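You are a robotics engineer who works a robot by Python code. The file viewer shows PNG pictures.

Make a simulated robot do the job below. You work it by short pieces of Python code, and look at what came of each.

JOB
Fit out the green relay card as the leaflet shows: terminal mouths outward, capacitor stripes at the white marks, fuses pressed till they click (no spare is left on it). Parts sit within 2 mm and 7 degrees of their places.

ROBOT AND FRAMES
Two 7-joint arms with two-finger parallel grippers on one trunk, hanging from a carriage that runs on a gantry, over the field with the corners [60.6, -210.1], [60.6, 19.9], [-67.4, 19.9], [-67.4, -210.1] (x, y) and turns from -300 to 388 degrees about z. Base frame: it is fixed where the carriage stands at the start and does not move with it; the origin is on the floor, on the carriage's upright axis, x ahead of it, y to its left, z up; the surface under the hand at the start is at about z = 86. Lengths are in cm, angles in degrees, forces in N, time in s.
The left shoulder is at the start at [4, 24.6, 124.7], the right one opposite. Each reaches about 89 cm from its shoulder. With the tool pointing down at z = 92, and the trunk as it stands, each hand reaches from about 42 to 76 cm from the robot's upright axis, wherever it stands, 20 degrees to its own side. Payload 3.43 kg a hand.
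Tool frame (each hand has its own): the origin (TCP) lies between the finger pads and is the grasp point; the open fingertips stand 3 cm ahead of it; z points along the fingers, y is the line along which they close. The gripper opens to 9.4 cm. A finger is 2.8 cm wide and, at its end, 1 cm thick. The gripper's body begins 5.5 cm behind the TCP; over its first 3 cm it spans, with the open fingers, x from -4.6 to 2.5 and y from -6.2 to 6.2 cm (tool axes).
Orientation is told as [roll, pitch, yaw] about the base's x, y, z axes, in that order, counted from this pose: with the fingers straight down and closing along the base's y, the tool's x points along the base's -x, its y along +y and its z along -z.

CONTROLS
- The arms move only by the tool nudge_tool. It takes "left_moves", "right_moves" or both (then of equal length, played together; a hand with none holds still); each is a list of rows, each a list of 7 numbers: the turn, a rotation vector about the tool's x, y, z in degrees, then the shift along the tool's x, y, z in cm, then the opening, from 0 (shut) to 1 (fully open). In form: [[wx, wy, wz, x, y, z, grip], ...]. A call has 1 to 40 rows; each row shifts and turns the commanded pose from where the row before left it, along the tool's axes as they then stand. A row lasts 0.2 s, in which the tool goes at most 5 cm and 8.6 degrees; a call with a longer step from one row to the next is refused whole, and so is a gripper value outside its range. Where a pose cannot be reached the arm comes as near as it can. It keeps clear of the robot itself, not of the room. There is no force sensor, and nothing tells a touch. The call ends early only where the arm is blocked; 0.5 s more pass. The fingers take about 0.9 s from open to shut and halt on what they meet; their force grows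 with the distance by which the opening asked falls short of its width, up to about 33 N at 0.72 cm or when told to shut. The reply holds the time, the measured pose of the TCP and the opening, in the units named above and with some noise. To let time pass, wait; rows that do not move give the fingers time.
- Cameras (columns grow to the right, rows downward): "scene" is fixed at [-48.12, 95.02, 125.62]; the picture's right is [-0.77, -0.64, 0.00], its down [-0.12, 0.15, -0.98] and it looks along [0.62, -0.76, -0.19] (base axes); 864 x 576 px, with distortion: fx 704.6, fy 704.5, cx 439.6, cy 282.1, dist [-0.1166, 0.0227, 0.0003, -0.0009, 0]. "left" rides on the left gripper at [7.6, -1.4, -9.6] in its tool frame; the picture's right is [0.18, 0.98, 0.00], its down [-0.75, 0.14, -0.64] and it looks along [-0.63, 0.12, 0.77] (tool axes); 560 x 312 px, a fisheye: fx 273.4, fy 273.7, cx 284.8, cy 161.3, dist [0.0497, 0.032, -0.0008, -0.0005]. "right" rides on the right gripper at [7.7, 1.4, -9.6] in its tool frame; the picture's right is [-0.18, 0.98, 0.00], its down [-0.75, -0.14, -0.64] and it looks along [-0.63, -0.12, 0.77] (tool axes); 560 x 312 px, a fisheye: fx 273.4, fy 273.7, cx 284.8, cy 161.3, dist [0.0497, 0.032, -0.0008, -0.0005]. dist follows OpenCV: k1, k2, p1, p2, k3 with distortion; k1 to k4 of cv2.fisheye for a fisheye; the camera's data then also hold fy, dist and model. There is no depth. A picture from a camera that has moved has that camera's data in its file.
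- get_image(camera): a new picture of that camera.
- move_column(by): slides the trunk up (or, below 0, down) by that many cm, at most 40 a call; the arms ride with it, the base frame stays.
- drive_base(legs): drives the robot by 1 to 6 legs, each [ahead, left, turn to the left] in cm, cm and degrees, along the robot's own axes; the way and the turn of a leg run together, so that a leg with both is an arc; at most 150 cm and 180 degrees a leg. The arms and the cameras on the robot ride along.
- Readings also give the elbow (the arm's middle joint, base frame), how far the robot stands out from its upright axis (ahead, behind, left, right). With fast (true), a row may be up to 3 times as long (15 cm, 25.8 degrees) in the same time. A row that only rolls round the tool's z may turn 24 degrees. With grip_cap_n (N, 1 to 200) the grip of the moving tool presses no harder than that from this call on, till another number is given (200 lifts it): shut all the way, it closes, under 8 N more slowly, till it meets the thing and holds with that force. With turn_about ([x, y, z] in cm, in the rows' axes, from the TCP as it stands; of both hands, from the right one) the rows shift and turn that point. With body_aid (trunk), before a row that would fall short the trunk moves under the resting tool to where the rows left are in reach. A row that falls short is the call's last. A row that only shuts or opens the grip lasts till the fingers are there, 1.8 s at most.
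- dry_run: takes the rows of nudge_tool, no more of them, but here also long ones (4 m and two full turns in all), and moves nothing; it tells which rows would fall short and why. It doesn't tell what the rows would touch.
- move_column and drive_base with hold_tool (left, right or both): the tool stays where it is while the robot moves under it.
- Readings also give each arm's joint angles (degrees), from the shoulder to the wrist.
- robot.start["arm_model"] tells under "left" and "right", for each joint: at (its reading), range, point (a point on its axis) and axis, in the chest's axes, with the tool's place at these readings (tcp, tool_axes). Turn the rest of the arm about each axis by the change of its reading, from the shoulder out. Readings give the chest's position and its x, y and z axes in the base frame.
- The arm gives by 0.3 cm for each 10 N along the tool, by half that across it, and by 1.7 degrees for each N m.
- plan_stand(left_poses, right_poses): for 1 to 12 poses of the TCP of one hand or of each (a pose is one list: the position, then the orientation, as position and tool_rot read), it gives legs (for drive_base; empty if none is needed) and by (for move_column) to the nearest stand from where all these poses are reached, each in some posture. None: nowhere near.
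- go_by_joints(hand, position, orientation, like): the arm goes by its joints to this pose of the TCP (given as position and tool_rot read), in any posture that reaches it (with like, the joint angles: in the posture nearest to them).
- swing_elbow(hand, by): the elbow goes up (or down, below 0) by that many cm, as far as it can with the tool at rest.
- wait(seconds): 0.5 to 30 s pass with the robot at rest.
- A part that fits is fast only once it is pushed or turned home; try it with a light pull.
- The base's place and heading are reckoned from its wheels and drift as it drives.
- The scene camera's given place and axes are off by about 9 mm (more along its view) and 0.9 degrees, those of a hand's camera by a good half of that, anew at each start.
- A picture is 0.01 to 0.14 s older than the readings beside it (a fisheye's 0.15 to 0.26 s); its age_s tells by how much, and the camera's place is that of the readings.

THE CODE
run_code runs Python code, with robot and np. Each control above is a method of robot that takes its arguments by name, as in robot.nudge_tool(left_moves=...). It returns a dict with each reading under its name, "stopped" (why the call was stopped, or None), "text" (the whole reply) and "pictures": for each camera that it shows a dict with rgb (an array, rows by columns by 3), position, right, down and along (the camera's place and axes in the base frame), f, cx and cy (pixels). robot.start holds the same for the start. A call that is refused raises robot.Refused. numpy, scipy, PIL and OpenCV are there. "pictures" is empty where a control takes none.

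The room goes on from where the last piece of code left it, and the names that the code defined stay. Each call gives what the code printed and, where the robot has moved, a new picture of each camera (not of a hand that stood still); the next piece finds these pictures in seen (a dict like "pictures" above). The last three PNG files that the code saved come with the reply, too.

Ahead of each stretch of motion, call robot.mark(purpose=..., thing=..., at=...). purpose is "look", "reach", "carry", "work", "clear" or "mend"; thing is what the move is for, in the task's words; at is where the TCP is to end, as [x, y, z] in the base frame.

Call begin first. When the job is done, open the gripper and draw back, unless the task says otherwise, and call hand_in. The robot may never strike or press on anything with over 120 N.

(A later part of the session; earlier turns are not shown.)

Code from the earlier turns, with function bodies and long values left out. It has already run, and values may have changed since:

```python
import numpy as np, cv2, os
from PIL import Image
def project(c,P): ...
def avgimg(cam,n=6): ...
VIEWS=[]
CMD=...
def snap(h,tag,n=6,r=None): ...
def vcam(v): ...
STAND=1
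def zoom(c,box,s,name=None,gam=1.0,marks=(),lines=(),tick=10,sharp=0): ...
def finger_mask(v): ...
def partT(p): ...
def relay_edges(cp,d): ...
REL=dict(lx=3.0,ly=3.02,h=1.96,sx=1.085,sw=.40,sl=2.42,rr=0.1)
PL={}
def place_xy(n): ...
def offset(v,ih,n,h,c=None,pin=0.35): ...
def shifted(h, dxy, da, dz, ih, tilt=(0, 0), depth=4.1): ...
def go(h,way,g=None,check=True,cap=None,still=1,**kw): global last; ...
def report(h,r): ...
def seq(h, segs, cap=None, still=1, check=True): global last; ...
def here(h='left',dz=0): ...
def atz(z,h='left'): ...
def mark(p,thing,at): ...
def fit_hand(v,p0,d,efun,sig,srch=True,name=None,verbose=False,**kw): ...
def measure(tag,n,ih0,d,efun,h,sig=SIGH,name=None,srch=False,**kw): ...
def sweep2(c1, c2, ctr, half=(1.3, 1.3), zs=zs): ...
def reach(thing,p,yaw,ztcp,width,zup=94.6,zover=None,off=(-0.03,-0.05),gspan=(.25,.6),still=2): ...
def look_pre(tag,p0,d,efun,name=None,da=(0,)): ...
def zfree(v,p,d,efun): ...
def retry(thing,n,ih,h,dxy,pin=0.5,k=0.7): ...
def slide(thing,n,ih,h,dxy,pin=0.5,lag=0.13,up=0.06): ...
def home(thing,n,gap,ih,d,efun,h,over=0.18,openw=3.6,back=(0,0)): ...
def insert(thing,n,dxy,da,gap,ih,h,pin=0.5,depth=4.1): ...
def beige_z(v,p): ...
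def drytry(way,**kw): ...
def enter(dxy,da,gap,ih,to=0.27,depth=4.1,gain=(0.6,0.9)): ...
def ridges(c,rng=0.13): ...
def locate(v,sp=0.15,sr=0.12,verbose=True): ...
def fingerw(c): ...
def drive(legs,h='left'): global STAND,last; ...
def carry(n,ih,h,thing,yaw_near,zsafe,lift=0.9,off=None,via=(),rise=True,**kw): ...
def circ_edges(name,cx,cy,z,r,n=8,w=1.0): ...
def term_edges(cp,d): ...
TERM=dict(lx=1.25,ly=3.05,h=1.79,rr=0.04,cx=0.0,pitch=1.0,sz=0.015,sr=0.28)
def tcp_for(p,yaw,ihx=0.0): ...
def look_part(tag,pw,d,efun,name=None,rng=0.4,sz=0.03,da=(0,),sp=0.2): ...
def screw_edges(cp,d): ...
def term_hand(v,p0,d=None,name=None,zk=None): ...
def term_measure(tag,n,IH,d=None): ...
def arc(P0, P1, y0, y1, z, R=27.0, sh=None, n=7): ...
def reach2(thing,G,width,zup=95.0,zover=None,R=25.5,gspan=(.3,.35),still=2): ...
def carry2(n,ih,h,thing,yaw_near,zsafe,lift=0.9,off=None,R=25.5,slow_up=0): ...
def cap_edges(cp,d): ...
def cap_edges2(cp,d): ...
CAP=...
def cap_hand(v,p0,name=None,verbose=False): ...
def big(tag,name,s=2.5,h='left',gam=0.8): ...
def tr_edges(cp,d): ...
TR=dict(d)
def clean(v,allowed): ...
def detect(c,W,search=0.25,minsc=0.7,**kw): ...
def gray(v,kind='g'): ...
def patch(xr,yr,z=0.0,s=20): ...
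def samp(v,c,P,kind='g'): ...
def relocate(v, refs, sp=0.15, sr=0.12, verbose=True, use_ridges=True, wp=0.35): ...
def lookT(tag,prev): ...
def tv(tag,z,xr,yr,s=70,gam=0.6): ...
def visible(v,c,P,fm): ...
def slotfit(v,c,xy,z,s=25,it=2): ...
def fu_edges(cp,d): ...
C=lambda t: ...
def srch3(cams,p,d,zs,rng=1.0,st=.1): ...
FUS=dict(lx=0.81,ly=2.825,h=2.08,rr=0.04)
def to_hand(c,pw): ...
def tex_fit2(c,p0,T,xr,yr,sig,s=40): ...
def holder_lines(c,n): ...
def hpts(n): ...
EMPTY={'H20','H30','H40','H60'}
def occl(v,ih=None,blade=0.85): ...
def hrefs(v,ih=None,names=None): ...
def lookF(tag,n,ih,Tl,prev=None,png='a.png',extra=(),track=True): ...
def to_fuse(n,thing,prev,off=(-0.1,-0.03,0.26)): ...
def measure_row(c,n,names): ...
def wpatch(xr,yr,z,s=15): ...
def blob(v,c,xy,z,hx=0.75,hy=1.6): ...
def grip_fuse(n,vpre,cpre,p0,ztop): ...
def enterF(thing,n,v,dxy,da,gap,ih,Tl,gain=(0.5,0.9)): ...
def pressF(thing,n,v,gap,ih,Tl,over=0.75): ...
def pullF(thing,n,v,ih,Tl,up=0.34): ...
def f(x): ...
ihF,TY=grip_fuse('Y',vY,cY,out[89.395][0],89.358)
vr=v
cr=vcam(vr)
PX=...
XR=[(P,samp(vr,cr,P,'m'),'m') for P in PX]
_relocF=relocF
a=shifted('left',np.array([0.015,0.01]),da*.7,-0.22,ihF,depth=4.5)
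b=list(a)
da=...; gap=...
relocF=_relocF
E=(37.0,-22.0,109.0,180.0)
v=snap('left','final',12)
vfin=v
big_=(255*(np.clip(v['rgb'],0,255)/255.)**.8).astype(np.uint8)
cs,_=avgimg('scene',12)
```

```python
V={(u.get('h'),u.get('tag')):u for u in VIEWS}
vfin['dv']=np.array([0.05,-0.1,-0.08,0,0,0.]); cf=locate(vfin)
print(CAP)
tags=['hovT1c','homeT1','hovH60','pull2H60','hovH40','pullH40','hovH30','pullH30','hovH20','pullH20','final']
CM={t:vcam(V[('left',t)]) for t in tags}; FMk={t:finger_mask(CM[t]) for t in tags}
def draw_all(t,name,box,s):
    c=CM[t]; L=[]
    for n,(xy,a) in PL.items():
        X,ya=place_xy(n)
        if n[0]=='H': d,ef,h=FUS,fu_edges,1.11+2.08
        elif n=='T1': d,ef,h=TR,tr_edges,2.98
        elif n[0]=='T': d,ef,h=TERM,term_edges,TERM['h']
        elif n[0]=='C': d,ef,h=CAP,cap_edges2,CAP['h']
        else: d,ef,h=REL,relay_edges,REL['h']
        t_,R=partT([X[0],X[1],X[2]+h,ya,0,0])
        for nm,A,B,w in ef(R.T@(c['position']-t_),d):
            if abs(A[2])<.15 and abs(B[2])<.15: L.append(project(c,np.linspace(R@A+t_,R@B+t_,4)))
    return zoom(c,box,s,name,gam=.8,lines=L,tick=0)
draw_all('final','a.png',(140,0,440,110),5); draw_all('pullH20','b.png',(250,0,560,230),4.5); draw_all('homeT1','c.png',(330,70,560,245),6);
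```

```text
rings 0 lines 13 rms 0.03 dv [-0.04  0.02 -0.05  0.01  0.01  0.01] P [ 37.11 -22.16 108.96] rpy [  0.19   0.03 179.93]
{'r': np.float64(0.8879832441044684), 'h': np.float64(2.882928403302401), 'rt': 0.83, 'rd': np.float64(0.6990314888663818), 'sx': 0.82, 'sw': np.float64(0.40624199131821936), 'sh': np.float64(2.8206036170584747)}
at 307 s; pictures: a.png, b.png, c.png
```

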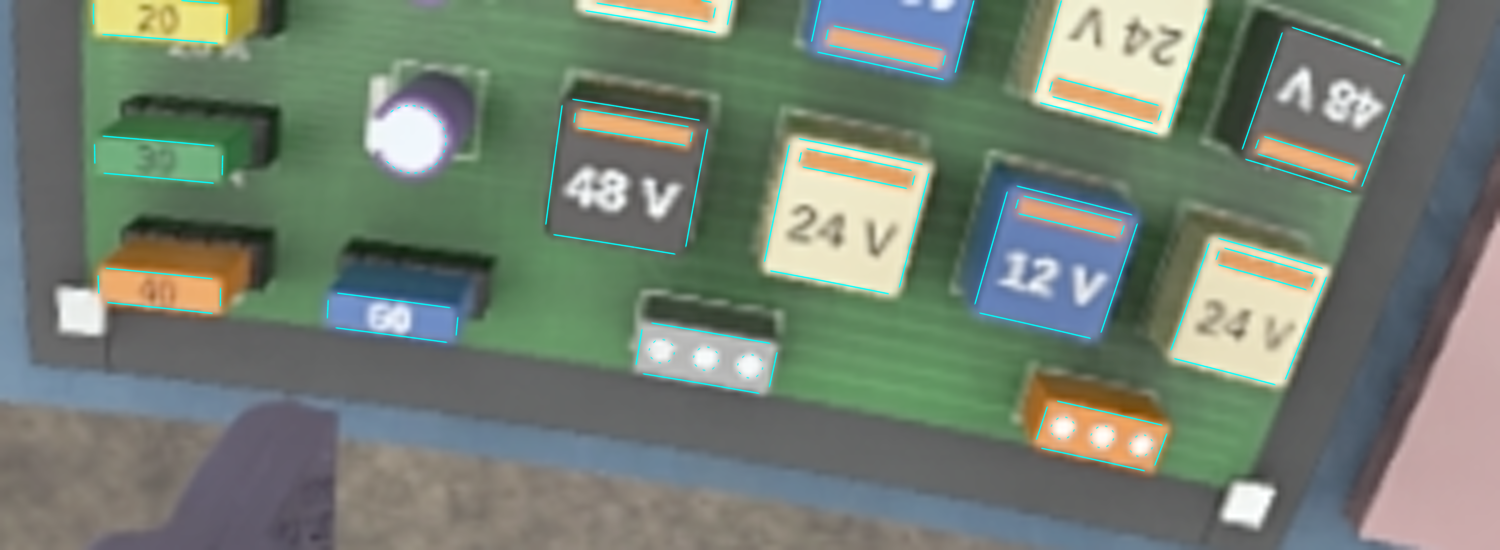

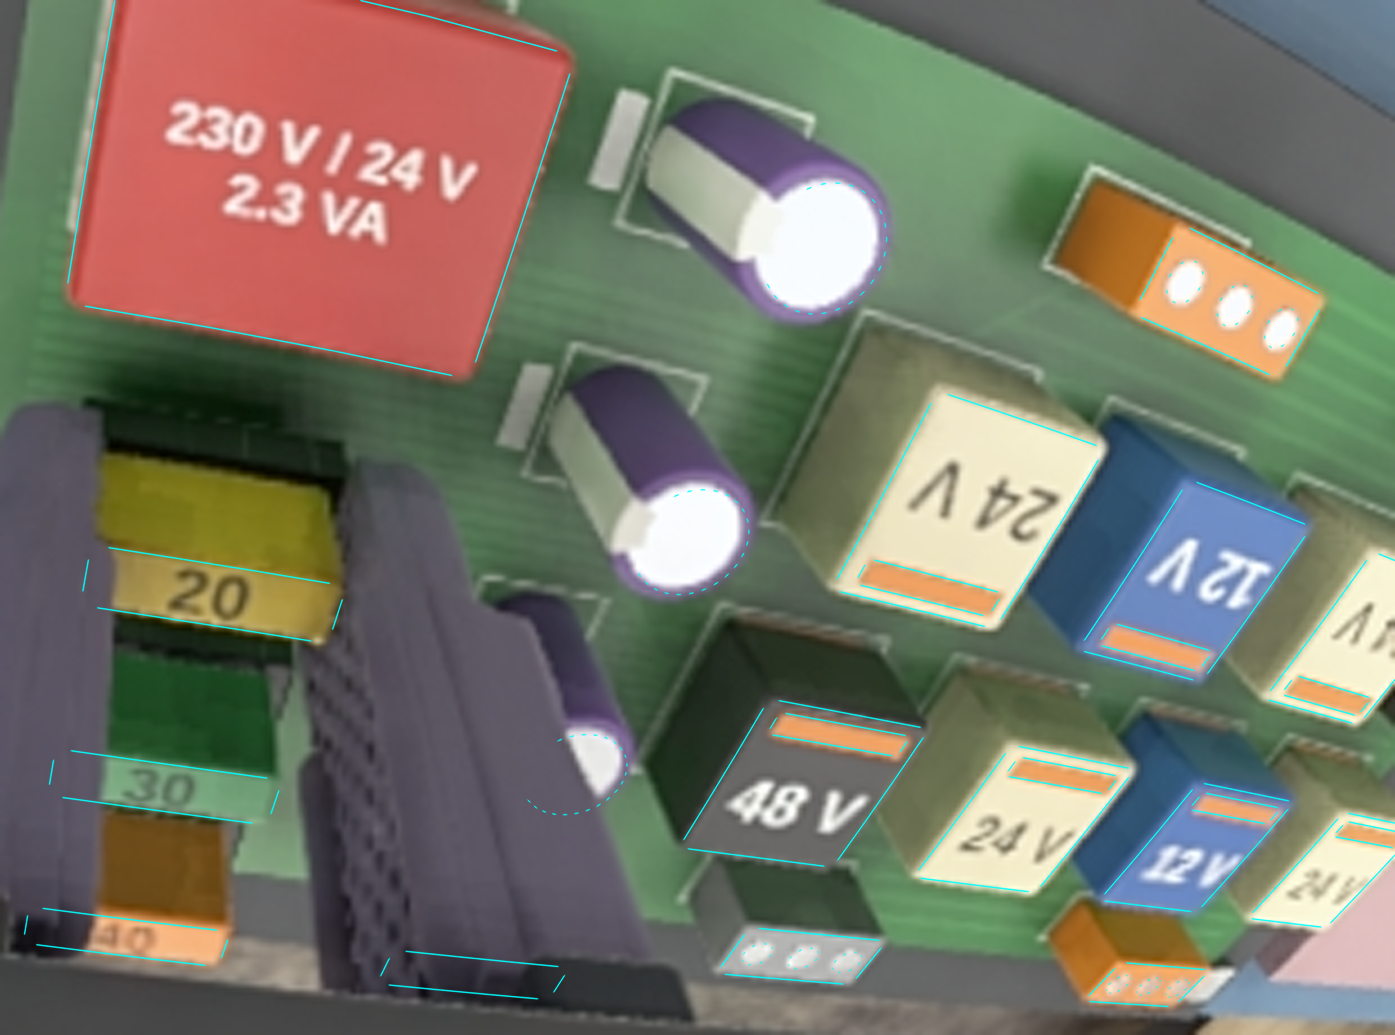

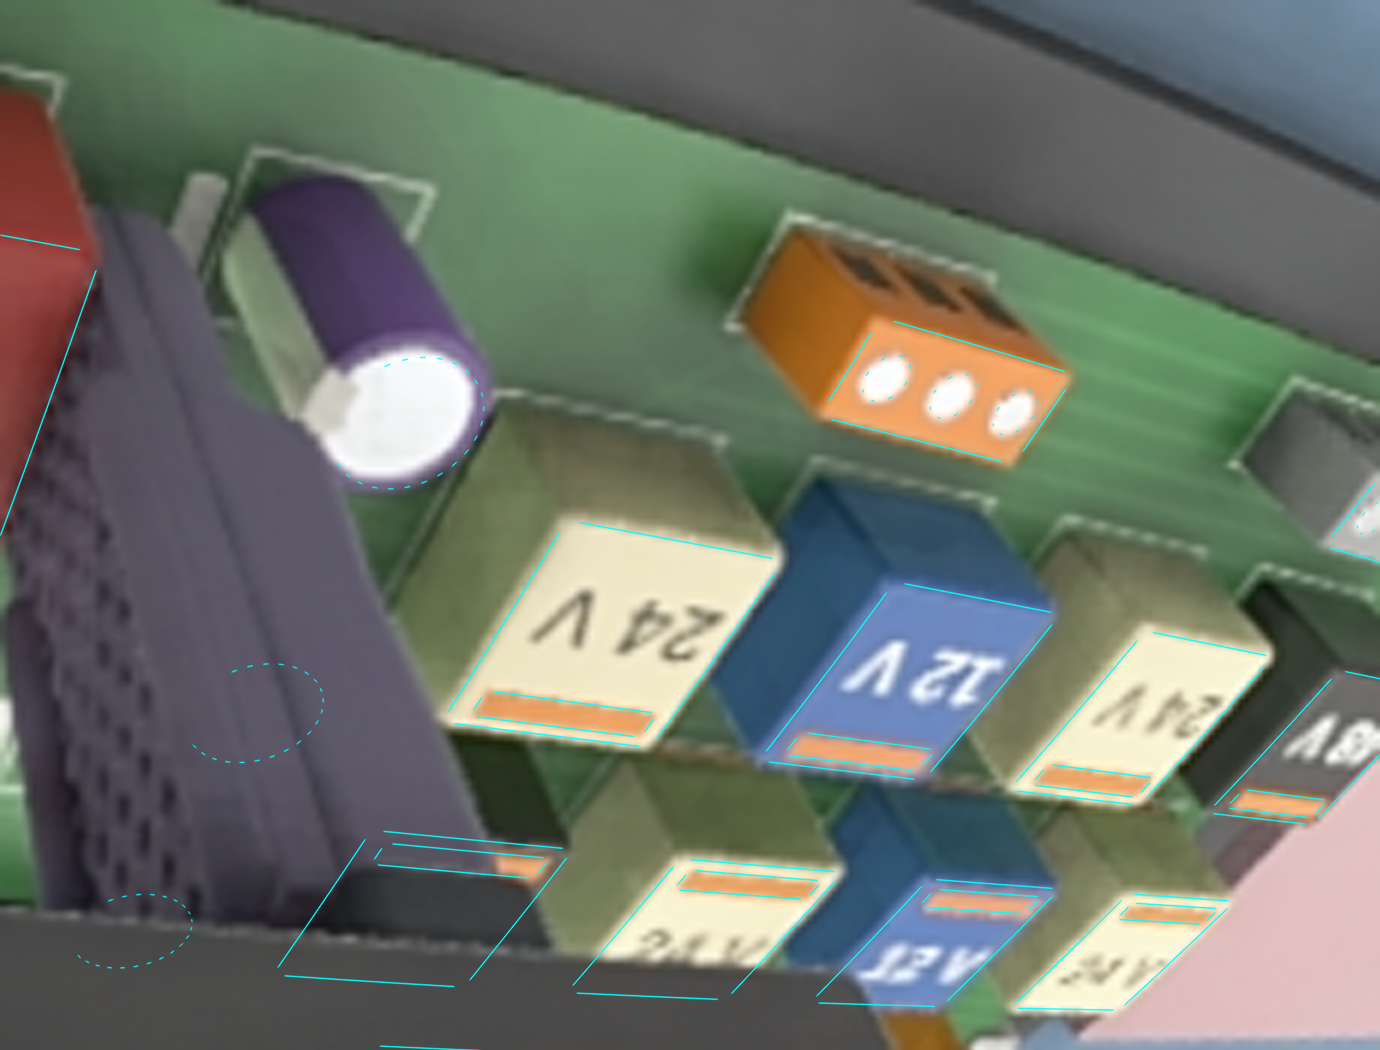

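Request:
hand_in()

```text
Handed in.
```

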